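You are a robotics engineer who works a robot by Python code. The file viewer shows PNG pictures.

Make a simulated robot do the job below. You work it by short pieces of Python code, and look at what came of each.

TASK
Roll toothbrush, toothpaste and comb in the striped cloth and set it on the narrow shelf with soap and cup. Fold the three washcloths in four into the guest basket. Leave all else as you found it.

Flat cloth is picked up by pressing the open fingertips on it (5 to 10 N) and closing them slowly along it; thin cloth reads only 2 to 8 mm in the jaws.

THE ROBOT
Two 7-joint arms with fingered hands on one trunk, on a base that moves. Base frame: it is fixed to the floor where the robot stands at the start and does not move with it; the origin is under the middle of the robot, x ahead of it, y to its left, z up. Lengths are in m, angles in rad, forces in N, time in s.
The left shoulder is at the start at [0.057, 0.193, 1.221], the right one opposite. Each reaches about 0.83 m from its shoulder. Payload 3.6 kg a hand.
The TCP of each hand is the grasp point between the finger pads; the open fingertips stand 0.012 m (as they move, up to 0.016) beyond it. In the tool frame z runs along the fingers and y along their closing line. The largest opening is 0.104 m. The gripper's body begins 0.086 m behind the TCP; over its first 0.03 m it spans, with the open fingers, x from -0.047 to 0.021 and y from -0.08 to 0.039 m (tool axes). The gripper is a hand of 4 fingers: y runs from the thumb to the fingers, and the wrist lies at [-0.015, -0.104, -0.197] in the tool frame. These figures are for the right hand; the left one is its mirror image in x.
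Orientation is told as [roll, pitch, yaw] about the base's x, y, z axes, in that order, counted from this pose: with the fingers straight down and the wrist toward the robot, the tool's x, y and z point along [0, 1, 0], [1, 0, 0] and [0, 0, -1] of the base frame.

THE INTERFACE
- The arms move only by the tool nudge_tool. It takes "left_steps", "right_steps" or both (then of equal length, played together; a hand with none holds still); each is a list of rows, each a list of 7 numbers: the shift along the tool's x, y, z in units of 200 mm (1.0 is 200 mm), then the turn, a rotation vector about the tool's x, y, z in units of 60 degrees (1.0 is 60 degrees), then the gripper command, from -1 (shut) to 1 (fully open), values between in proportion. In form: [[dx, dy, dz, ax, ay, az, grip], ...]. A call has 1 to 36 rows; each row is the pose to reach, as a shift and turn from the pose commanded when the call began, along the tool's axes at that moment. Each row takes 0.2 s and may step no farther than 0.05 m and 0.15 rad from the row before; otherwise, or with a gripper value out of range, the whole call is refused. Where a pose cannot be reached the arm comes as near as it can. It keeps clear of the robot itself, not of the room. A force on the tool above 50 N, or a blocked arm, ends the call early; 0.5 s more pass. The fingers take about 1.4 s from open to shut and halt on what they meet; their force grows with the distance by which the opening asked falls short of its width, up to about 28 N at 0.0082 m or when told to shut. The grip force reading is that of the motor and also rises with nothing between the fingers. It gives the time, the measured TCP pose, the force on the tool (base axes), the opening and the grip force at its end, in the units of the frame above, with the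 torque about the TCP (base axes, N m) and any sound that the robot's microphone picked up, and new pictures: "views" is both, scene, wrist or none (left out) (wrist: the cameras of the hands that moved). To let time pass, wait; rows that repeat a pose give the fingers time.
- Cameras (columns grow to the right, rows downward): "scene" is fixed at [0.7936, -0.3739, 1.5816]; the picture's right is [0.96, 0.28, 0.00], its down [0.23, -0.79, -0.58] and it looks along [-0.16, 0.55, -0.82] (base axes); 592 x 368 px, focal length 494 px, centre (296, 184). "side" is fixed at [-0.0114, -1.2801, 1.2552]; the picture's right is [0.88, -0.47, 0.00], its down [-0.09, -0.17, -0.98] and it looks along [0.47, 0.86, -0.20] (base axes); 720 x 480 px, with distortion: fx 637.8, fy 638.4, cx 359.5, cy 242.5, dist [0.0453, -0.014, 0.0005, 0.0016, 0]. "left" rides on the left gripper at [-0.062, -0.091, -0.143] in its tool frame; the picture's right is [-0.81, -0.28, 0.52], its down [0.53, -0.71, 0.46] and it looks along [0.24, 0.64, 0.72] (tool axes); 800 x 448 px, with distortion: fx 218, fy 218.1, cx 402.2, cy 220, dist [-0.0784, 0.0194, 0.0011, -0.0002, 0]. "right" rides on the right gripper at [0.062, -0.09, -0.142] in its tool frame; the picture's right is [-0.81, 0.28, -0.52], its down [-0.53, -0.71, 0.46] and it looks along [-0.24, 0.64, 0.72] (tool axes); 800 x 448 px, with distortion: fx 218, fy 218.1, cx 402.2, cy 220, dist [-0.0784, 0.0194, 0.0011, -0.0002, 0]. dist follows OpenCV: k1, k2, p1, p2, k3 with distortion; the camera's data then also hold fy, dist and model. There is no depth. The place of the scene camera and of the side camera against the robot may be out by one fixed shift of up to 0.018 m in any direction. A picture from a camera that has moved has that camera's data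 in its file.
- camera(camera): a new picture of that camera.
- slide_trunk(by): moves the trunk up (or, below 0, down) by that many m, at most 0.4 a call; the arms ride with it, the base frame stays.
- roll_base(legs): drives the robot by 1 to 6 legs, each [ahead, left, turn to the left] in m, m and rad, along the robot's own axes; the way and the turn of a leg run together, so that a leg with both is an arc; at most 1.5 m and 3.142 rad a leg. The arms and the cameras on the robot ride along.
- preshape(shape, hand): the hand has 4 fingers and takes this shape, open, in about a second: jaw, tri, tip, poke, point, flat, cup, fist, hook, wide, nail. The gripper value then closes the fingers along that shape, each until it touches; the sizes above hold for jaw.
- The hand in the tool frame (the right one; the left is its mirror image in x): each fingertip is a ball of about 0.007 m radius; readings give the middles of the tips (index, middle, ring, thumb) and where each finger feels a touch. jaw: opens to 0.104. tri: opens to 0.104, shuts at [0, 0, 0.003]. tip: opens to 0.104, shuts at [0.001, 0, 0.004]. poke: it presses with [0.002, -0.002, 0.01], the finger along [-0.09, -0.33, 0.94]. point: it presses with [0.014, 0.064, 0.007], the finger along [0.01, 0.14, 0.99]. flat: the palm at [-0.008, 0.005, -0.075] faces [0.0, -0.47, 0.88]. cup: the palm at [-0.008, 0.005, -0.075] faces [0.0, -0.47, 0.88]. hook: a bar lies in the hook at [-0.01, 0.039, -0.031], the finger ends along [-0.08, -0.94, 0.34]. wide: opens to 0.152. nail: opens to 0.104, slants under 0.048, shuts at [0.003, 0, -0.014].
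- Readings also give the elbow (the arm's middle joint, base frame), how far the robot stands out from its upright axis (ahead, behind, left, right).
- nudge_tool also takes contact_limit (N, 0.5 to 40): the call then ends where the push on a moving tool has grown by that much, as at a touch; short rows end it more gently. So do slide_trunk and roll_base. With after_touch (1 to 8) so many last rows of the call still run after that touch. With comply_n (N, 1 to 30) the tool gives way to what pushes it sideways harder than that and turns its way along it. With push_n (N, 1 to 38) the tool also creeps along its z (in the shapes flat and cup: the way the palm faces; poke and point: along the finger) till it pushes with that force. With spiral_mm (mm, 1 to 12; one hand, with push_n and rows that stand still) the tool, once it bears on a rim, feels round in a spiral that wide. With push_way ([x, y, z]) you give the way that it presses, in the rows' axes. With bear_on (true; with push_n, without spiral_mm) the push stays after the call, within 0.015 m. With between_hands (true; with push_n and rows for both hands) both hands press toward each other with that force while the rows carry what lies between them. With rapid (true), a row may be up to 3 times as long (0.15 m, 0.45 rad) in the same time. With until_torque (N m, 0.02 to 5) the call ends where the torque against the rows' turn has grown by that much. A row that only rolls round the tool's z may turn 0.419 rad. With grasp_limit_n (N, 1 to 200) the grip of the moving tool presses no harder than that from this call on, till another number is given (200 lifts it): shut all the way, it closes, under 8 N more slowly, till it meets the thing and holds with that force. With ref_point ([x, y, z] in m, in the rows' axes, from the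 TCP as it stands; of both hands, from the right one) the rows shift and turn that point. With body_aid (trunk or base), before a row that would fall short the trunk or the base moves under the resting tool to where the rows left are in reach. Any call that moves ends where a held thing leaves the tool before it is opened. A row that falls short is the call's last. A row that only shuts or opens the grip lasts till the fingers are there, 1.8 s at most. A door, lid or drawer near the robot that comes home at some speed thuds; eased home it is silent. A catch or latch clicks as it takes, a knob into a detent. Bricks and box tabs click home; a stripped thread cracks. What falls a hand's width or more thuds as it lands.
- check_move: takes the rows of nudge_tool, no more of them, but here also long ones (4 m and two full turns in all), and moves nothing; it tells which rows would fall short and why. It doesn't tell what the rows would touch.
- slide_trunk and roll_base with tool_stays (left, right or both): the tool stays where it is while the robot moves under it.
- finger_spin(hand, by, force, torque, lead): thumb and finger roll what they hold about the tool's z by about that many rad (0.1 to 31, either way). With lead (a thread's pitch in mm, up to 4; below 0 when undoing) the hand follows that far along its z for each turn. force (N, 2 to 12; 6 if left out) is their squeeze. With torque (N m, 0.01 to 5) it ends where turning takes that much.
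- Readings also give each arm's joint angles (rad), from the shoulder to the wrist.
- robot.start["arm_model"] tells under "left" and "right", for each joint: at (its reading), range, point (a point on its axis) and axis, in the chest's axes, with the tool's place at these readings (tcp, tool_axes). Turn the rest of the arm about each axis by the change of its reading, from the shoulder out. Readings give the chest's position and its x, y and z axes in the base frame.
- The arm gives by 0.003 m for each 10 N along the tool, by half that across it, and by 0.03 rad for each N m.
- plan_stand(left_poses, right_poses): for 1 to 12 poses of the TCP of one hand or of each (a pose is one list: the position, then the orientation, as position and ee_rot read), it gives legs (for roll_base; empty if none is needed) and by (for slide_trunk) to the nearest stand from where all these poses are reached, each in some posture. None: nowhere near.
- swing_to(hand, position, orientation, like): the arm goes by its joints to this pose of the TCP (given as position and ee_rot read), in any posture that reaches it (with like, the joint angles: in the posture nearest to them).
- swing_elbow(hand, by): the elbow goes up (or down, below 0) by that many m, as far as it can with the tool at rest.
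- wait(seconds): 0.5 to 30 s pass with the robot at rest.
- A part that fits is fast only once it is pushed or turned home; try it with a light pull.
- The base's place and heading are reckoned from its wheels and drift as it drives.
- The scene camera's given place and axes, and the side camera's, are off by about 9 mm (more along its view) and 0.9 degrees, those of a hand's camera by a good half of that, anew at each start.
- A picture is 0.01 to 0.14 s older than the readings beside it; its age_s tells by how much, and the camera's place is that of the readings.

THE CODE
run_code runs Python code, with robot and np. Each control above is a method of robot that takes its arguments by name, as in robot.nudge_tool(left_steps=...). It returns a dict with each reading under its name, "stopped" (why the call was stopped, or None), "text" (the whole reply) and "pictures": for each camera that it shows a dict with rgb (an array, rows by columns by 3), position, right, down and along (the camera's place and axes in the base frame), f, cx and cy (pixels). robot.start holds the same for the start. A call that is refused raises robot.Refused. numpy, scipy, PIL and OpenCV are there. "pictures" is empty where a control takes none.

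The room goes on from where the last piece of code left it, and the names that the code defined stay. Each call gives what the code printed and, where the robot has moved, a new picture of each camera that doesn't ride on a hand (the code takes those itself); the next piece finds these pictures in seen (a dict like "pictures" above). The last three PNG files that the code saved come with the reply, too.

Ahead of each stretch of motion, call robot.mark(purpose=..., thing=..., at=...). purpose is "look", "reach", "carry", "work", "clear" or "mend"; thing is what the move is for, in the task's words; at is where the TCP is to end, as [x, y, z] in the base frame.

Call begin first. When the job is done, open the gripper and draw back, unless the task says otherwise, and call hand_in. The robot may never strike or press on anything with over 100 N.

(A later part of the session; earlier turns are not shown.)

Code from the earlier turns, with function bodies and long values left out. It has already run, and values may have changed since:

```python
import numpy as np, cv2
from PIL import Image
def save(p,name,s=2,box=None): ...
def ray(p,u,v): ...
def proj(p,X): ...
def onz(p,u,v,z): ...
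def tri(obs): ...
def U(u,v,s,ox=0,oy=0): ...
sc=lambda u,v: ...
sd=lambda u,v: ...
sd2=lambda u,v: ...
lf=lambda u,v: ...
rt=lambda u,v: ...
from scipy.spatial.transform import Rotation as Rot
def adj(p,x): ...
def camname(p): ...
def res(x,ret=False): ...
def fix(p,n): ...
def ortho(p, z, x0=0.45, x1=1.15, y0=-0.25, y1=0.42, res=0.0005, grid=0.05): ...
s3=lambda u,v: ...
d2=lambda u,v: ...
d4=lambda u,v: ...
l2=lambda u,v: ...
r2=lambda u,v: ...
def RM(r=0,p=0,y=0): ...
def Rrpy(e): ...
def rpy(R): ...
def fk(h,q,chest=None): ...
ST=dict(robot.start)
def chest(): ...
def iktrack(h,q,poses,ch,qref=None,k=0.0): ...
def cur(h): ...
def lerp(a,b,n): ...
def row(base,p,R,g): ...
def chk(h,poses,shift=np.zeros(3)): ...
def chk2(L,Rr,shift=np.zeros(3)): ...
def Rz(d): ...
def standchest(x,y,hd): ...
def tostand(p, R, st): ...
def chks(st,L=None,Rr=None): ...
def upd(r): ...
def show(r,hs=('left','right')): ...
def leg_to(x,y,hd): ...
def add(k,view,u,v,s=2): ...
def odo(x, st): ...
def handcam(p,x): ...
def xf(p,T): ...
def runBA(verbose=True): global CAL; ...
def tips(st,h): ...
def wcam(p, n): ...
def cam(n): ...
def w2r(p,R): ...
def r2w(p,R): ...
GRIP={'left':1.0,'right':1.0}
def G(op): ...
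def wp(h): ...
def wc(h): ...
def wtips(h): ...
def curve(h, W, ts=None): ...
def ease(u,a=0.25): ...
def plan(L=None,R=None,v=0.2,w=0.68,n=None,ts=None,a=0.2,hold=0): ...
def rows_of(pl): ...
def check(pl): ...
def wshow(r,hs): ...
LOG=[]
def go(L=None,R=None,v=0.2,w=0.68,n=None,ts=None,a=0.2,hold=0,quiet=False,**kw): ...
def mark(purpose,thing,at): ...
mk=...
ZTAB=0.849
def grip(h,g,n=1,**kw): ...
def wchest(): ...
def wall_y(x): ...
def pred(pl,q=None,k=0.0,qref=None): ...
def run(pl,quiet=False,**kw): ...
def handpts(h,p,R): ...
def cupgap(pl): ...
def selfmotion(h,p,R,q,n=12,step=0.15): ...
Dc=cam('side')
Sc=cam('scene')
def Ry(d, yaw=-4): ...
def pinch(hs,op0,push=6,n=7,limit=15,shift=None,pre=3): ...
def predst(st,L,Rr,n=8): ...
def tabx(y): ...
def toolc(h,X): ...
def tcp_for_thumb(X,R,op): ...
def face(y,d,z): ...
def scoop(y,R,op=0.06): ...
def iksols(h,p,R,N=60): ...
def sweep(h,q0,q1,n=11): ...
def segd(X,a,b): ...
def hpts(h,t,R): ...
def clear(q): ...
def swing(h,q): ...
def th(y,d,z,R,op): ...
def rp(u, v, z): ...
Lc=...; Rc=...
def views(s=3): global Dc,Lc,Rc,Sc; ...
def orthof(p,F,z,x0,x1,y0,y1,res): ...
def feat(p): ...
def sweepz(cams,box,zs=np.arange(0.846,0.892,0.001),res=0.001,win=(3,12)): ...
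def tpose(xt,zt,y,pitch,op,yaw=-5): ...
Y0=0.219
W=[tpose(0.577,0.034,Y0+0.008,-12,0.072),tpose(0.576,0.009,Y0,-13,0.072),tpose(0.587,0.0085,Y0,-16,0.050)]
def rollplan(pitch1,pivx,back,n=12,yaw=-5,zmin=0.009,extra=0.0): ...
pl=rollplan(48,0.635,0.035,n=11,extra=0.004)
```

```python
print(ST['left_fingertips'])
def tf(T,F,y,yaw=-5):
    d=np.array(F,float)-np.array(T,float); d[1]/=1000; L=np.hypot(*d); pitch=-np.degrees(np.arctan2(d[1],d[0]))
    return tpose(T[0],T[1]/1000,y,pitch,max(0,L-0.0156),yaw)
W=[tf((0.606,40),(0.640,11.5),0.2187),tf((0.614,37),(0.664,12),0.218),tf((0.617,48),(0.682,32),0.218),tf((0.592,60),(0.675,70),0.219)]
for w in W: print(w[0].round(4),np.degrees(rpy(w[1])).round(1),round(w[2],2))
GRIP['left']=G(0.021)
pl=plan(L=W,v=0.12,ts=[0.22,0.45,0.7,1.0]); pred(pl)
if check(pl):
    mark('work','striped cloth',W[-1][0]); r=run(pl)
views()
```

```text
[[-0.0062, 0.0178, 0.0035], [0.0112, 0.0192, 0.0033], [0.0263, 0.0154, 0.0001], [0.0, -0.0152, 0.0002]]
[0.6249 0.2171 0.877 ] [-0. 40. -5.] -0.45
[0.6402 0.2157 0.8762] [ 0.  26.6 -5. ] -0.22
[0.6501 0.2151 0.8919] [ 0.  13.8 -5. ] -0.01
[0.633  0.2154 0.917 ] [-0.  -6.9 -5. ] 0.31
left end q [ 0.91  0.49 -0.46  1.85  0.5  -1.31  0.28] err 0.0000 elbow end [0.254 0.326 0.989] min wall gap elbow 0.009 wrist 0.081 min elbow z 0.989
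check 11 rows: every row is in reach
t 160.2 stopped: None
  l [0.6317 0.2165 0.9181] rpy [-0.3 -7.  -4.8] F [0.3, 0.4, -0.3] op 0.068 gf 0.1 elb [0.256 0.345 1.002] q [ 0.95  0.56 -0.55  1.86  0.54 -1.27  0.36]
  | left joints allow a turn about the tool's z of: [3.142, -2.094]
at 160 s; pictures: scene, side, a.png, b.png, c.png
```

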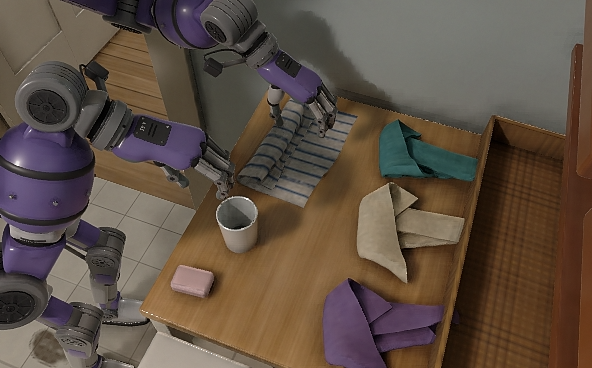

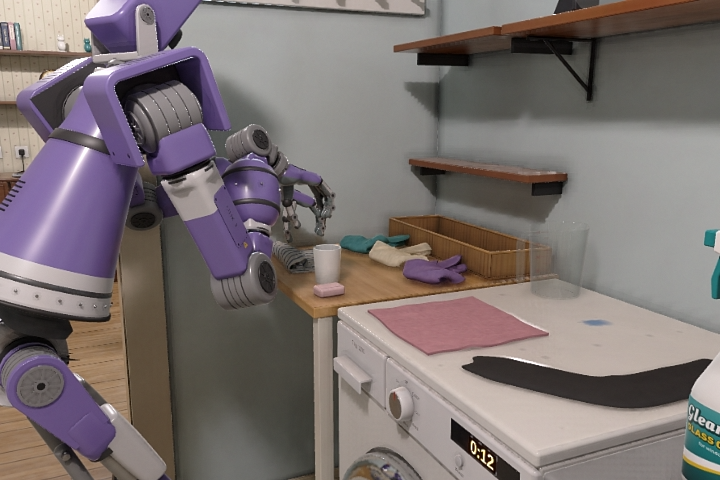

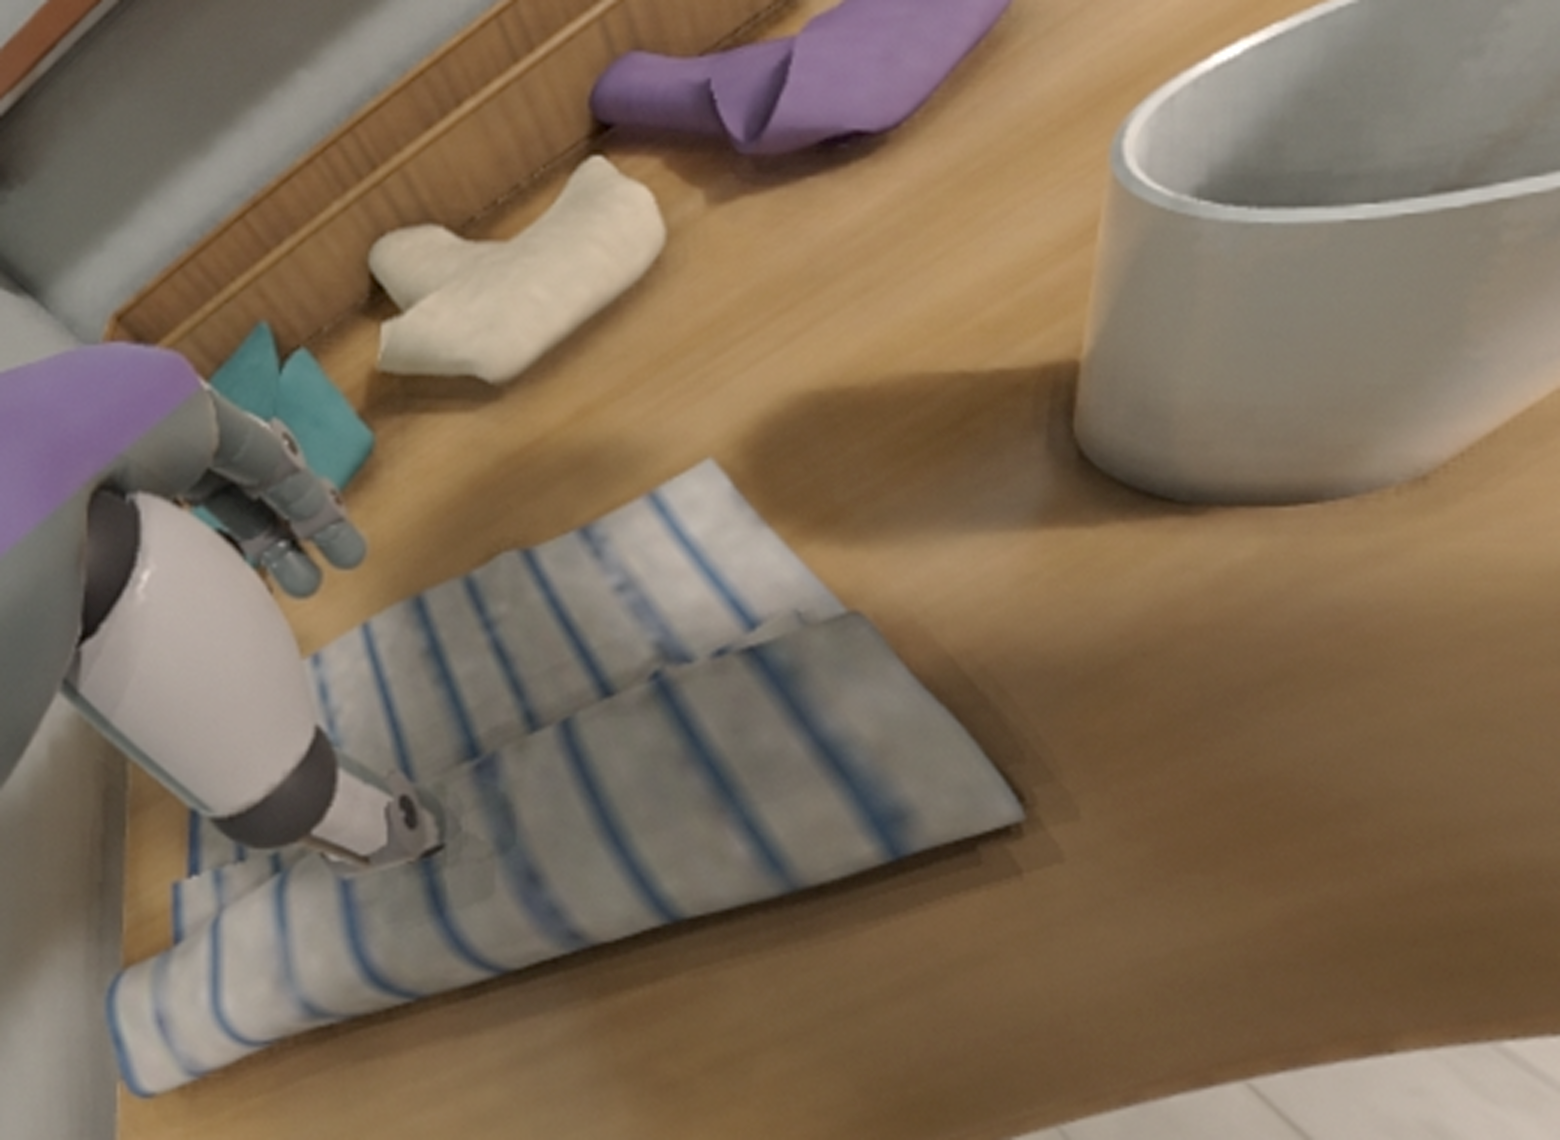

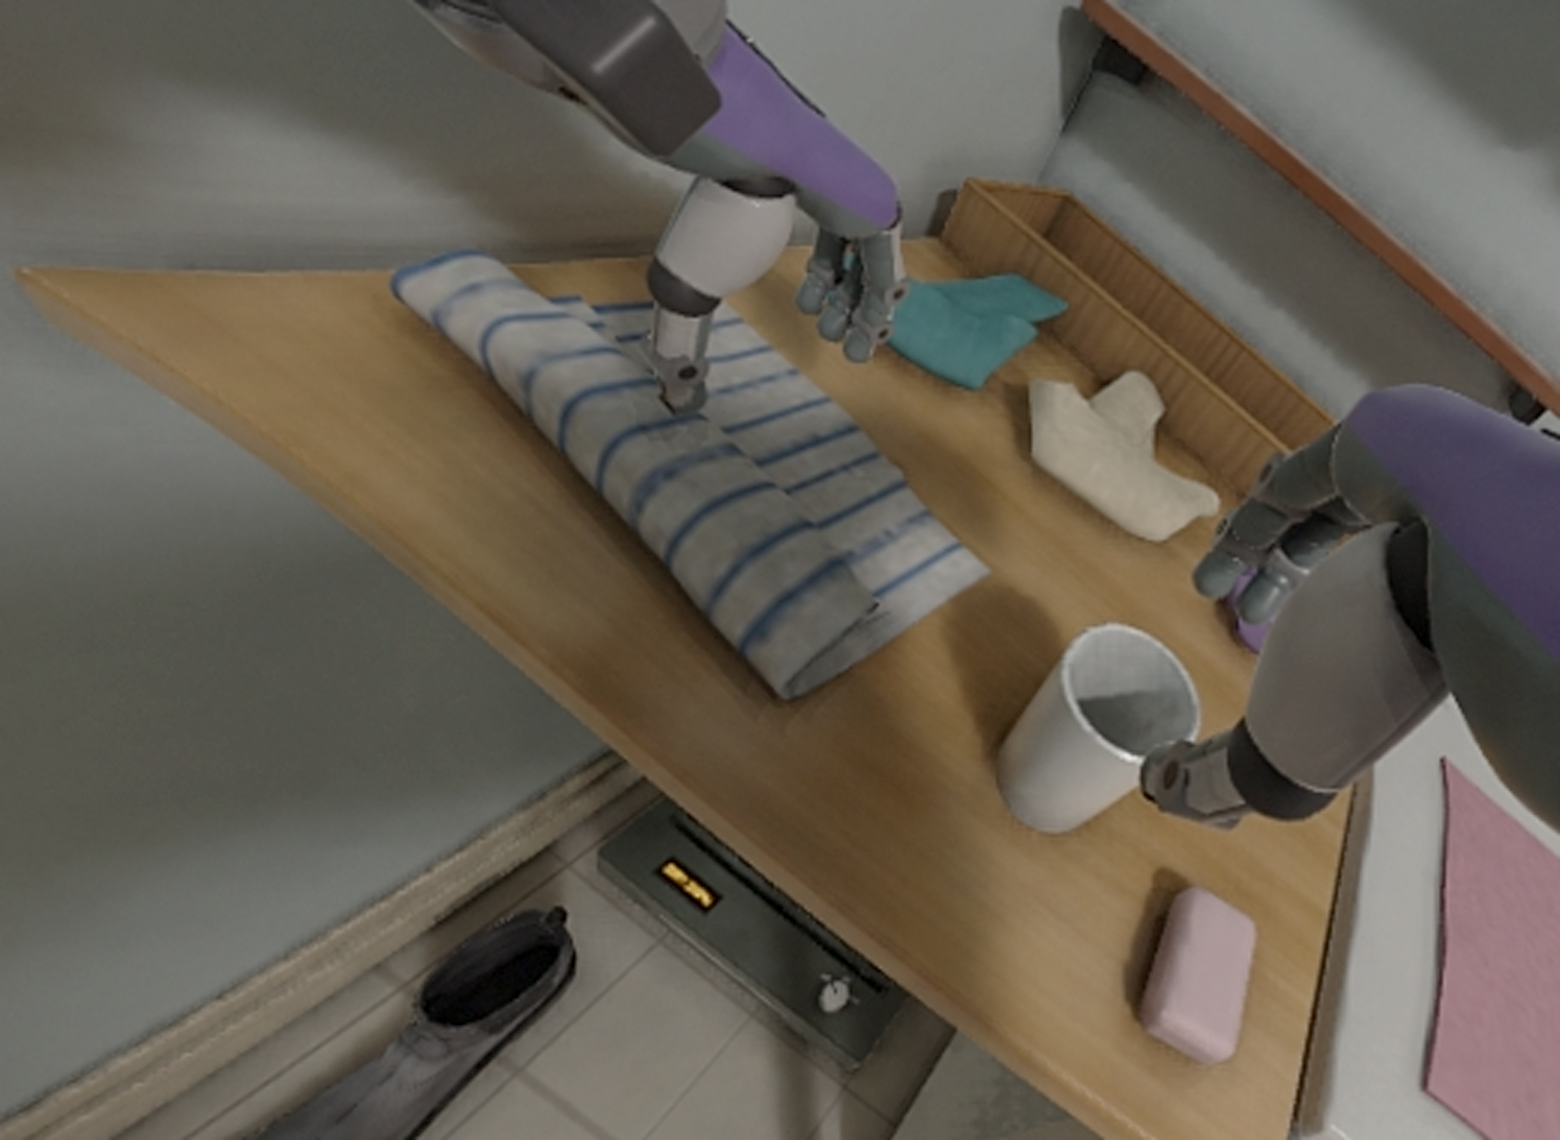

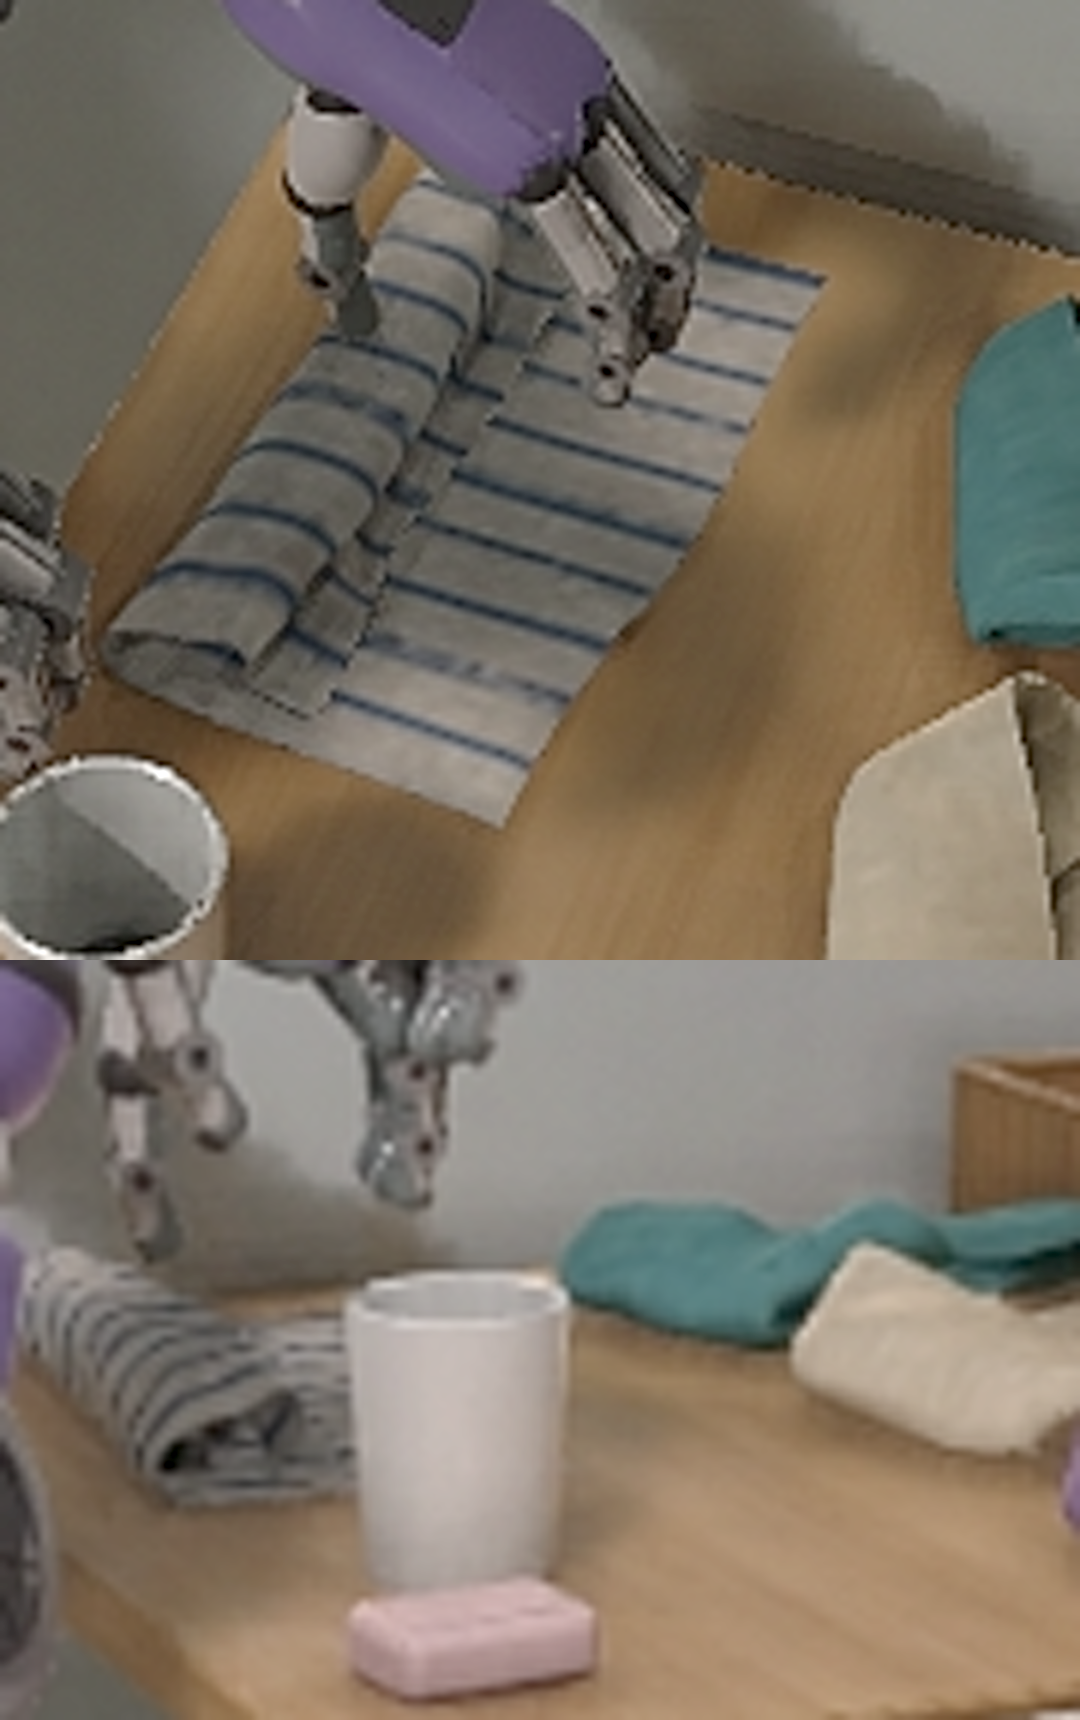

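```python
def profile(cams,ys_=(0.16,0.19,0.22,0.25,0.28),x0=0.54,x1=0.72):
    Z,Cq,xs,ys=sweepz(cams,(x0,x1,0.08,0.36),zs=np.arange(0.846,0.896,0.001),win=(2,9))
    for y in ys_:
        j=np.argmin(abs(ys-y)); print(y,' '.join('%d:%d%s'%(round(xs[i]*1000),round((Z[i,j]-ZTAB)*1000),'' if Cq[i,j]>0.7 else '?') for i in range(len(xs)-5,50,-6)))
    im=cv2.applyColorMap(np.clip((Z-0.846)/0.05*255,0,255).astype('u1'),cv2.COLORMAP_JET)[...,::-1]*(np.clip(Cq,0,1)[...,None]>0.5)
    return cv2.resize(im.astype('u1'),None,fx=4,fy=4,interpolation=cv2.INTER_NEAREST)
Image.fromarray(profile([Sc,Lc,Rc])).save('a.png')
A=ortho(Sc,0.851,0.52,0.78,0.06,0.38,0.0004,0.02); B=ortho(Lc,0.865,0.52,0.78,0.06,0.38,0.0004,0.02)
Image.fromarray(np.hstack([A,B])).save('b.png')
for s in selfmotion('left',*wp('left'),ST['left_joint angles'],8): print(s)
mk(Dc,None,'c.png',14,(262,235,342,285))
```

```text
0.16 545:5? 551:12? 557:22? 563:25? 569:29 575:31 581:32 587:33 593:33 599:33 605:37? 611:46? 617:45? 623:44 629:1 635:0 641:-1 647:-1 653:-1 659:-1 665:0
0.19 545:4? 551:6? 557:14? 563:22? 569:27 575:30 581:31 587:32 593:32 599:32 605:32 611:26? 617:45? 623:14? 629:47? 635:2? 641:0 647:-1 653:0 659:-1 665:-2
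0.22 545:31? 551:16? 557:8? 563:32? 569:26? 575:29 581:31 587:32 593:34 599:29? 605:30? 611:30? 617:23? 623:17? 629:13? 635:7? 641:0 647:-3 653:-3 659:-3 665:-3
0.25 545:22? 551:3? 557:20? 563:10? 569:40? 575:6? 581:30? 587:32? 593:33 599:32 605:37? 611:32? 617:24? 623:17? 629:47? 635:47? 641:42? 647:-3? 653:-3? 659:-3? 665:-3?
0.28 545:4? 551:29? 557:-3? 563:-1? 569:18? 575:47? 581:28? 587:32 593:31? 599:35 605:36 611:33 617:44? 623:23? 629:47? 635:3? 641:-1? 647:26? 653:24? 659:39? 665:35?
(-8, array([ 1.5 ,  0.88, -1.34,  1.86,  0.69, -0.94,  0.86]), array([0.276, 0.417, 1.125]))
(-7, array([ 1.42,  0.86, -1.24,  1.86,  0.68, -0.98,  0.8 ]), array([0.272, 0.414, 1.111]))
(-6, array([ 1.34,  0.84, -1.13,  1.86,  0.67, -1.02,  0.75]), array([0.269, 0.409, 1.096]))
(-5, array([ 1.26,  0.81, -1.03,  1.86,  0.66, -1.06,  0.69]), array([0.265, 0.403, 1.08 ]))
(-4, array([ 1.19,  0.78, -0.92,  1.86,  0.64, -1.1 ,  0.63]), array([0.262, 0.395, 1.065]))
(-3, array([ 1.12,  0.74, -0.82,  1.86,  0.62, -1.14,  0.57]), array([0.259, 0.385, 1.049]))
(-2, array([ 1.06,  0.69, -0.73,  1.86,  0.6 , -1.18,  0.5 ]), array([0.257, 0.374, 1.033]))
(-1, array([ 1.  ,  0.63, -0.63,  1.86,  0.57, -1.22,  0.43]), array([0.255, 0.36 , 1.018]))
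(1, array([ 0.91,  0.5 , -0.46,  1.86,  0.51, -1.31,  0.29]), array([0.253, 0.328, 0.989]))
(2, array([ 0.87,  0.43, -0.38,  1.86,  0.47, -1.35,  0.21]), array([0.253, 0.308, 0.976]))
(3, array([ 0.84,  0.35, -0.3 ,  1.86,  0.43, -1.39,  0.13]), array([0.254, 0.288, 0.965]))
(4, array([ 0.82,  0.27, -0.22,  1.86,  0.38, -1.42,  0.05]), array([0.256, 0.266, 0.956]))
(5, array([ 0.81,  0.19, -0.15,  1.86,  0.33, -1.45, -0.04]), array([0.259, 0.243, 0.95 ]))
(6, array([ 0.8 ,  0.11, -0.08,  1.86,  0.28, -1.48, -0.12]), array([0.263, 0.22 , 0.945]))
(7, array([ 0.79,  0.03, -0.01,  1.86,  0.23, -1.5 , -0.21]), array([0.268, 0.197, 0.943]))
(8, array([ 0.79, -0.06,  0.06,  1.86,  0.17, -1.52, -0.3 ]), array([0.273, 0.173, 0.944]))
at 160 s; pictures: a.png, b.png, c.png
```

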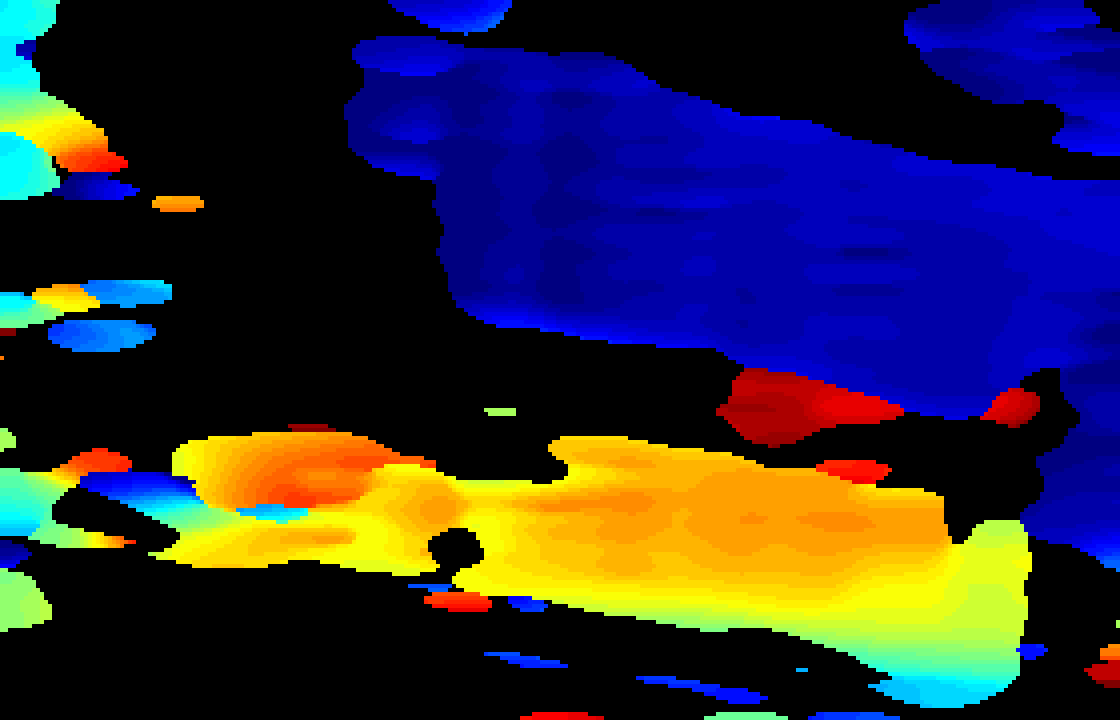

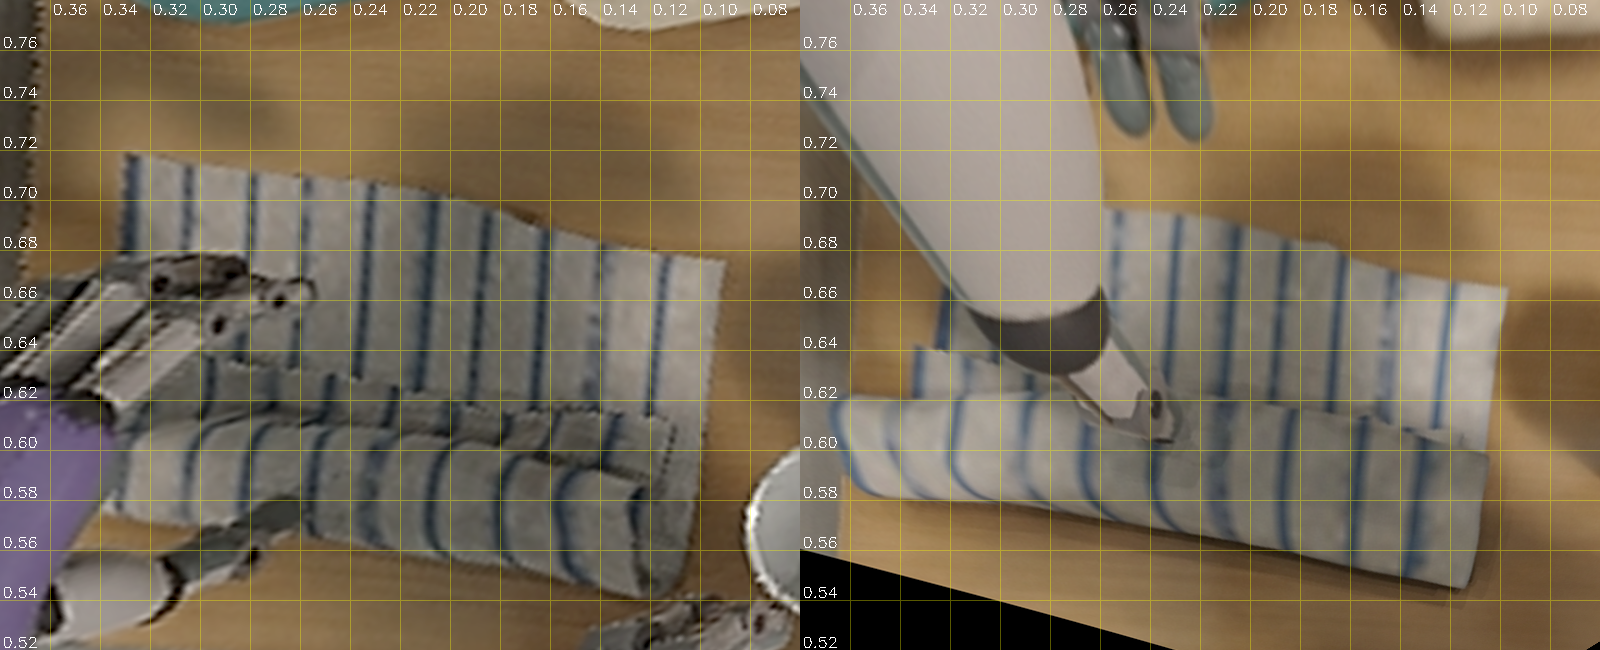

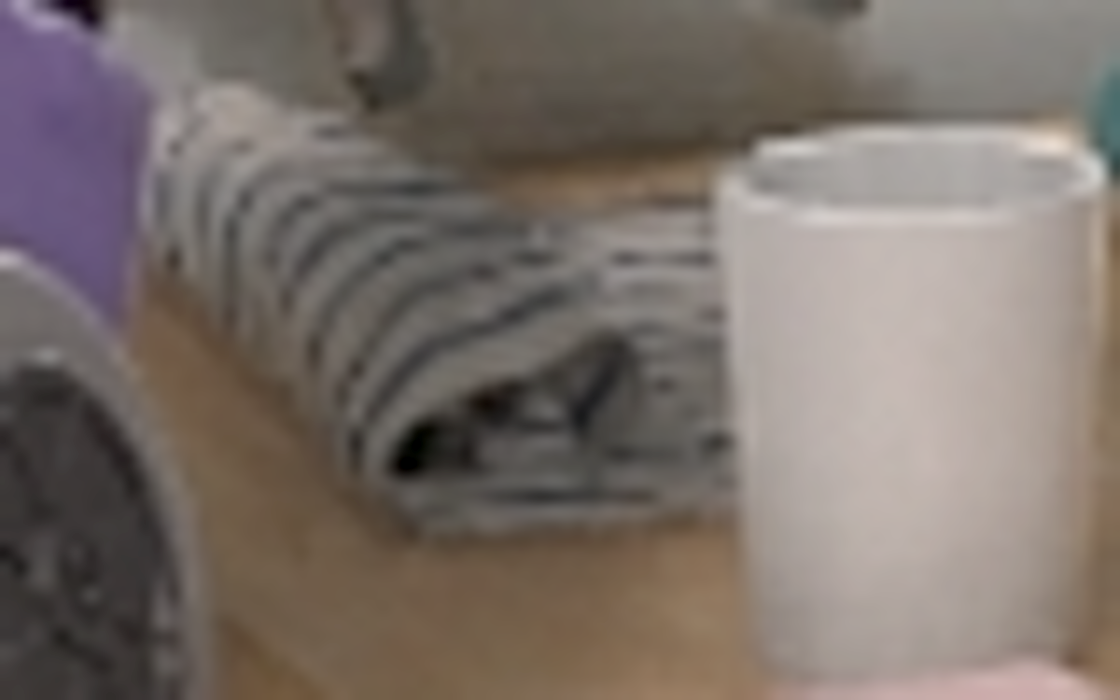

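```python
for i,r in enumerate(LOG):
    out=[]
    for h in('left','right'):
        F=np.array(r.get(h+'_ft_force',[0,0,0]))
        if np.linalg.norm(F)>2.0: out.append((h[0],np.round(r[h+'_position'],3).tolist(),F.tolist(),r.get(h+'_mean force'),r[h+'_opening'],r[h+'_grasp_force']))
    if out: print(i,r['clock'],out)
```

```text
1 12.6 [('l', [0.777, -0.024, 0.85], [-2.9, -0.1, 7.0], None, 0.0398, 0.0)]
2 13.7 [('l', [0.778, -0.024, 0.851], [-1.0, -0.6, 3.9], [-1.57, -0.01, 5.27], 0.0397, 0.1)]
3 14.8 [('l', [0.762, -0.02, 0.845], [0.9, 1.3, 1.6], None, 0.0367, 0.0)]
4 15.8 [('l', [0.762, -0.02, 0.843], [0.0, 0.0, 3.2], [-0.23, 0.23, 2.42], 0.0368, 0.1)]
5 17.3 [('l', [0.762, -0.02, 0.843], [-1.4, 0.4, 5.1], [0.26, -0.02, 3.43], 0.0225, 5.9)]
11 28.8 [('l', [0.692, 0.02, 0.849], [-0.2, -1.1, 2.9], None, 0.0447, 0.0)]
12 30.7 [('l', [0.693, 0.022, 0.846], [-0.5, 1.2, 2.6], [0.12, -0.01, 1.86], 0.0212, 9.5)]
21 51.5 [('l', [0.623, 0.224, 0.852], [0.8, 0.4, 2.3], [0.48, -0.1, 1.0], 0.0162, 0.1)]
30 80.4 [('l', [0.725, 0.221, 0.862], [-0.7, -0.7, 2.8], None, 0.0349, 0.1)]
31 81.1 [('l', [0.724, 0.22, 0.862], [-0.7, -0.2, 3.4], [-0.81, -0.02, 2.91], 0.0228, 1.5)]
36 89.5 [('l', [0.733, 0.173, 0.845], [0.2, 1.1, 2.8], [0.03, 0.09, 3.08], 0.023, 5.8)]
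43 105.4 [('l', [0.577, 0.299, 0.86], [2.2, 3.1, 4.7], [0.15, 0.07, 4.55], 0.0097, 15.0)]
44 109.0 [('l', [0.528, 0.303, 0.862], [0.0, 0.7, 3.5], None, 0.0086, 0.0), ('r', [0.512, 0.151, 0.86], [2.0, 0.2, 4.2], None, 0.0065, 3.0)]
45 111.5 [('r', [0.512, 0.152, 0.863], [0.2, -0.3, 3.1], None, 0.0055, 0.1)]
46 113.7 [('l', [0.544, 0.303, 0.861], [0.9, 0.7, 1.9], None, 0.0143, 4.6), ('r', [0.526, 0.152, 0.862], [-0.1, 0.8, 4.8], None, 0.0113, 0.0)]
52 141.7 [('l', [0.652, 0.292, 0.875], [0.1, -2.3, 0.6], None, 0.0, 8.8), ('r', [0.639, 0.137, 0.872], [0.1, 2.7, -0.3], None, 0.0001, 8.8)]
56 153.0 [('l', [0.616, 0.211, 0.871], [-0.2, -0.4, 3.8], None, 0.053, 5.0)]
at 160 s; pictures: none, as the robot has not moved
```

```python
def simcycle(q,yaw,pmax,xe,n=3,pmin=-25):
    ch=wchest(); a=fk('left',q,ch)[:2]; s=''
    for c in range(n):
        for b in [((0.59,0.218,0.868),RM(0,pmin,yaw)),((xe,0.218,0.879),RM(0,pmax,yaw)),((xe+0.03,0.218,0.877),RM(0,pmax-20,yaw)),((xe+0.01,0.218,0.915),RM(0,-7,yaw))]:
            b=(np.array(b[0]),b[1]); o=iktrack('left',q,lerp(a,b,8),ch); q=o[-1][0]; a=b
            s+=' %.3f(j6 %.2f)'%(o[-1][2][3][1],q[5])
        s+=' |'
    return s
sm=selfmotion('left',*wp('left'),ST['left_joint angles'],9)
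for k in (4,6,8):
    q=[s[1] for s in sm if s[0]==k][0]
    for yaw,pm,xe in ((-7,48,0.61),(-7,42,0.60),(4,45,0.605)):
        print(k,yaw,pm,simcycle(q,yaw,pm,xe))
```

```text
4 -7 48  0.260(j6 -0.86) 0.226(j6 -1.89) 0.249(j6 -1.74) 0.277(j6 -1.41) | 0.263(j6 -0.85) 0.227(j6 -1.89) 0.250(j6 -1.74) 0.279(j6 -1.41) | 0.266(j6 -0.85) 0.227(j6 -1.88) 0.252(j6 -1.74) 0.282(j6 -1.40) |
4 -7 42  0.260(j6 -0.86) 0.243(j6 -1.93) 0.258(j6 -1.72) 0.277(j6 -1.42) | 0.261(j6 -0.86) 0.243(j6 -1.93) 0.258(j6 -1.72) 0.278(j6 -1.42) | 0.262(j6 -0.86) 0.244(j6 -1.93) 0.259(j6 -1.72) 0.278(j6 -1.42) |
4 4 45  0.227(j6 -0.90) 0.226(j6 -1.95) 0.234(j6 -1.77) 0.246(j6 -1.47) | 0.231(j6 -0.90) 0.228(j6 -1.94) 0.237(j6 -1.77) 0.250(j6 -1.47) | 0.235(j6 -0.90) 0.230(j6 -1.94) 0.239(j6 -1.77) 0.254(j6 -1.47) |
6 -7 48  0.210(j6 -0.94) 0.211(j6 -1.91) 0.222(j6 -1.78) 0.227(j6 -1.48) | 0.209(j6 -0.94) 0.211(j6 -1.91) 0.222(j6 -1.78) 0.227(j6 -1.48) | 0.209(j6 -0.94) 0.211(j6 -1.91) 0.222(j6 -1.78) 0.227(j6 -1.48) |
6 -7 42  0.210(j6 -0.94) 0.220(j6 -1.96) 0.226(j6 -1.76) 0.227(j6 -1.49) | 0.208(j6 -0.94) 0.219(j6 -1.96) 0.225(j6 -1.76) 0.226(j6 -1.50) | 0.207(j6 -0.95) 0.219(j6 -1.96) 0.225(j6 -1.77) 0.224(j6 -1.50) |
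6 4 45  0.177(j6 -0.92) 0.205(j6 -1.96) 0.202(j6 -1.79) 0.194(j6 -1.50) | 0.178(j6 -0.92) 0.205(j6 -1.96) 0.203(j6 -1.79) 0.194(j6 -1.50) | 0.178(j6 -0.92) 0.205(j6 -1.96) 0.203(j6 -1.79) 0.194(j6 -1.50) |
8 -7 48  0.157(j6 -1.03) 0.194(j6 -1.92) 0.194(j6 -1.80) 0.176(j6 -1.53) | 0.154(j6 -1.04) 0.193(j6 -1.92) 0.192(j6 -1.80) 0.173(j6 -1.54) | 0.151(j6 -1.04) 0.192(j6 -1.92) 0.191(j6 -1.80) 0.171(j6 -1.54) |
8 -7 42  0.157(j6 -1.03) 0.195(j6 -1.98) 0.192(j6 -1.79) 0.176(j6 -1.55) | 0.154(j6 -1.04) 0.193(j6 -1.98) 0.190(j6 -1.79) 0.173(j6 -1.55) | 0.151(j6 -1.04) 0.192(j6 -1.98) 0.188(j6 -1.79) 0.170(j6 -1.55) |
8 4 45  0.126(j6 -0.96) 0.183(j6 -1.96) 0.169(j6 -1.79) 0.140(j6 -1.51) | 0.123(j6 -0.96) 0.181(j6 -1.96) 0.167(j6 -1.79) 0.136(j6 -1.51) | 0.119(j6 -0.96) 0.180(j6 -1.96) 0.165(j6 -1.79) 0.133(j6 -1.51) |
at 160 s; pictures: none, as the robot has not moved
```

```python
W=[tf((0.558,42),(0.628,62),0.220,-8),tf((0.554,9),(0.621,33),0.220,-8),tf((0.574,8.5),(0.618,27),0.218,-8)]
mark('reach','striped cloth',W[-1][0])
r=upd(robot.swing_elbow(hand='left',by=-0.052)); wshow(r,['left'])
W.append((W[-1][0],W[-1][1],-1))
pl=plan(L=W[:3],v=0.15,ts=[0.4,0.72,1.0]); pl['left']+=[W[-1]]*2; pred(pl)
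if check(pl):
    r=run(pl,grasp_limit_n=3.5); print(wtips('left').round(4))
views()
```

```text
t 161.3 stopped: None
  l [0.6312 0.2167 0.9176] rpy [-0.3 -6.9 -4.8] F [0.0, 0.9, -0.4] op 0.068 gf 0.0 elb [0.255 0.262 0.956] q [ 0.82  0.26 -0.22  1.86  0.37 -1.42  0.04]
left end q [ 0.45  0.31 -0.13  1.98  0.44 -0.93 -0.11] err 0.0000 elbow end [0.149 0.257 0.925] min wall gap elbow 0.069 wrist 0.074 min elbow z 0.925
check 6 rows: every row is in reach
t 163.3 stopped: None
  l [0.5951 0.215  0.8712] rpy [ -0.1 -22.7  -7.9] F [-0.6, 0.3, 5.3] op 0.0315 gf 3.6 elb [0.151 0.26  0.922] q [ 0.45  0.31 -0.14  1.98  0.43 -0.93 -0.09]
  | left_mean force: [-1.83, -0.12, 5.6]
  | left_touch: [-, -, -, [-0.0045, -0.0266, 0.0113]]
  | right_mean force: [-0.11, 0.02, 0.18]
  | left joints allow a turn about the tool's z of: [4.538, -0.698]
[[0.6148 0.2063 0.8749]
 [0.6177 0.223  0.8761]
 [0.6162 0.2404 0.8774]
 [0.5748 0.2163 0.8603]]
at 164 s; pictures: scene, side, a.png, b.png, c.png
```

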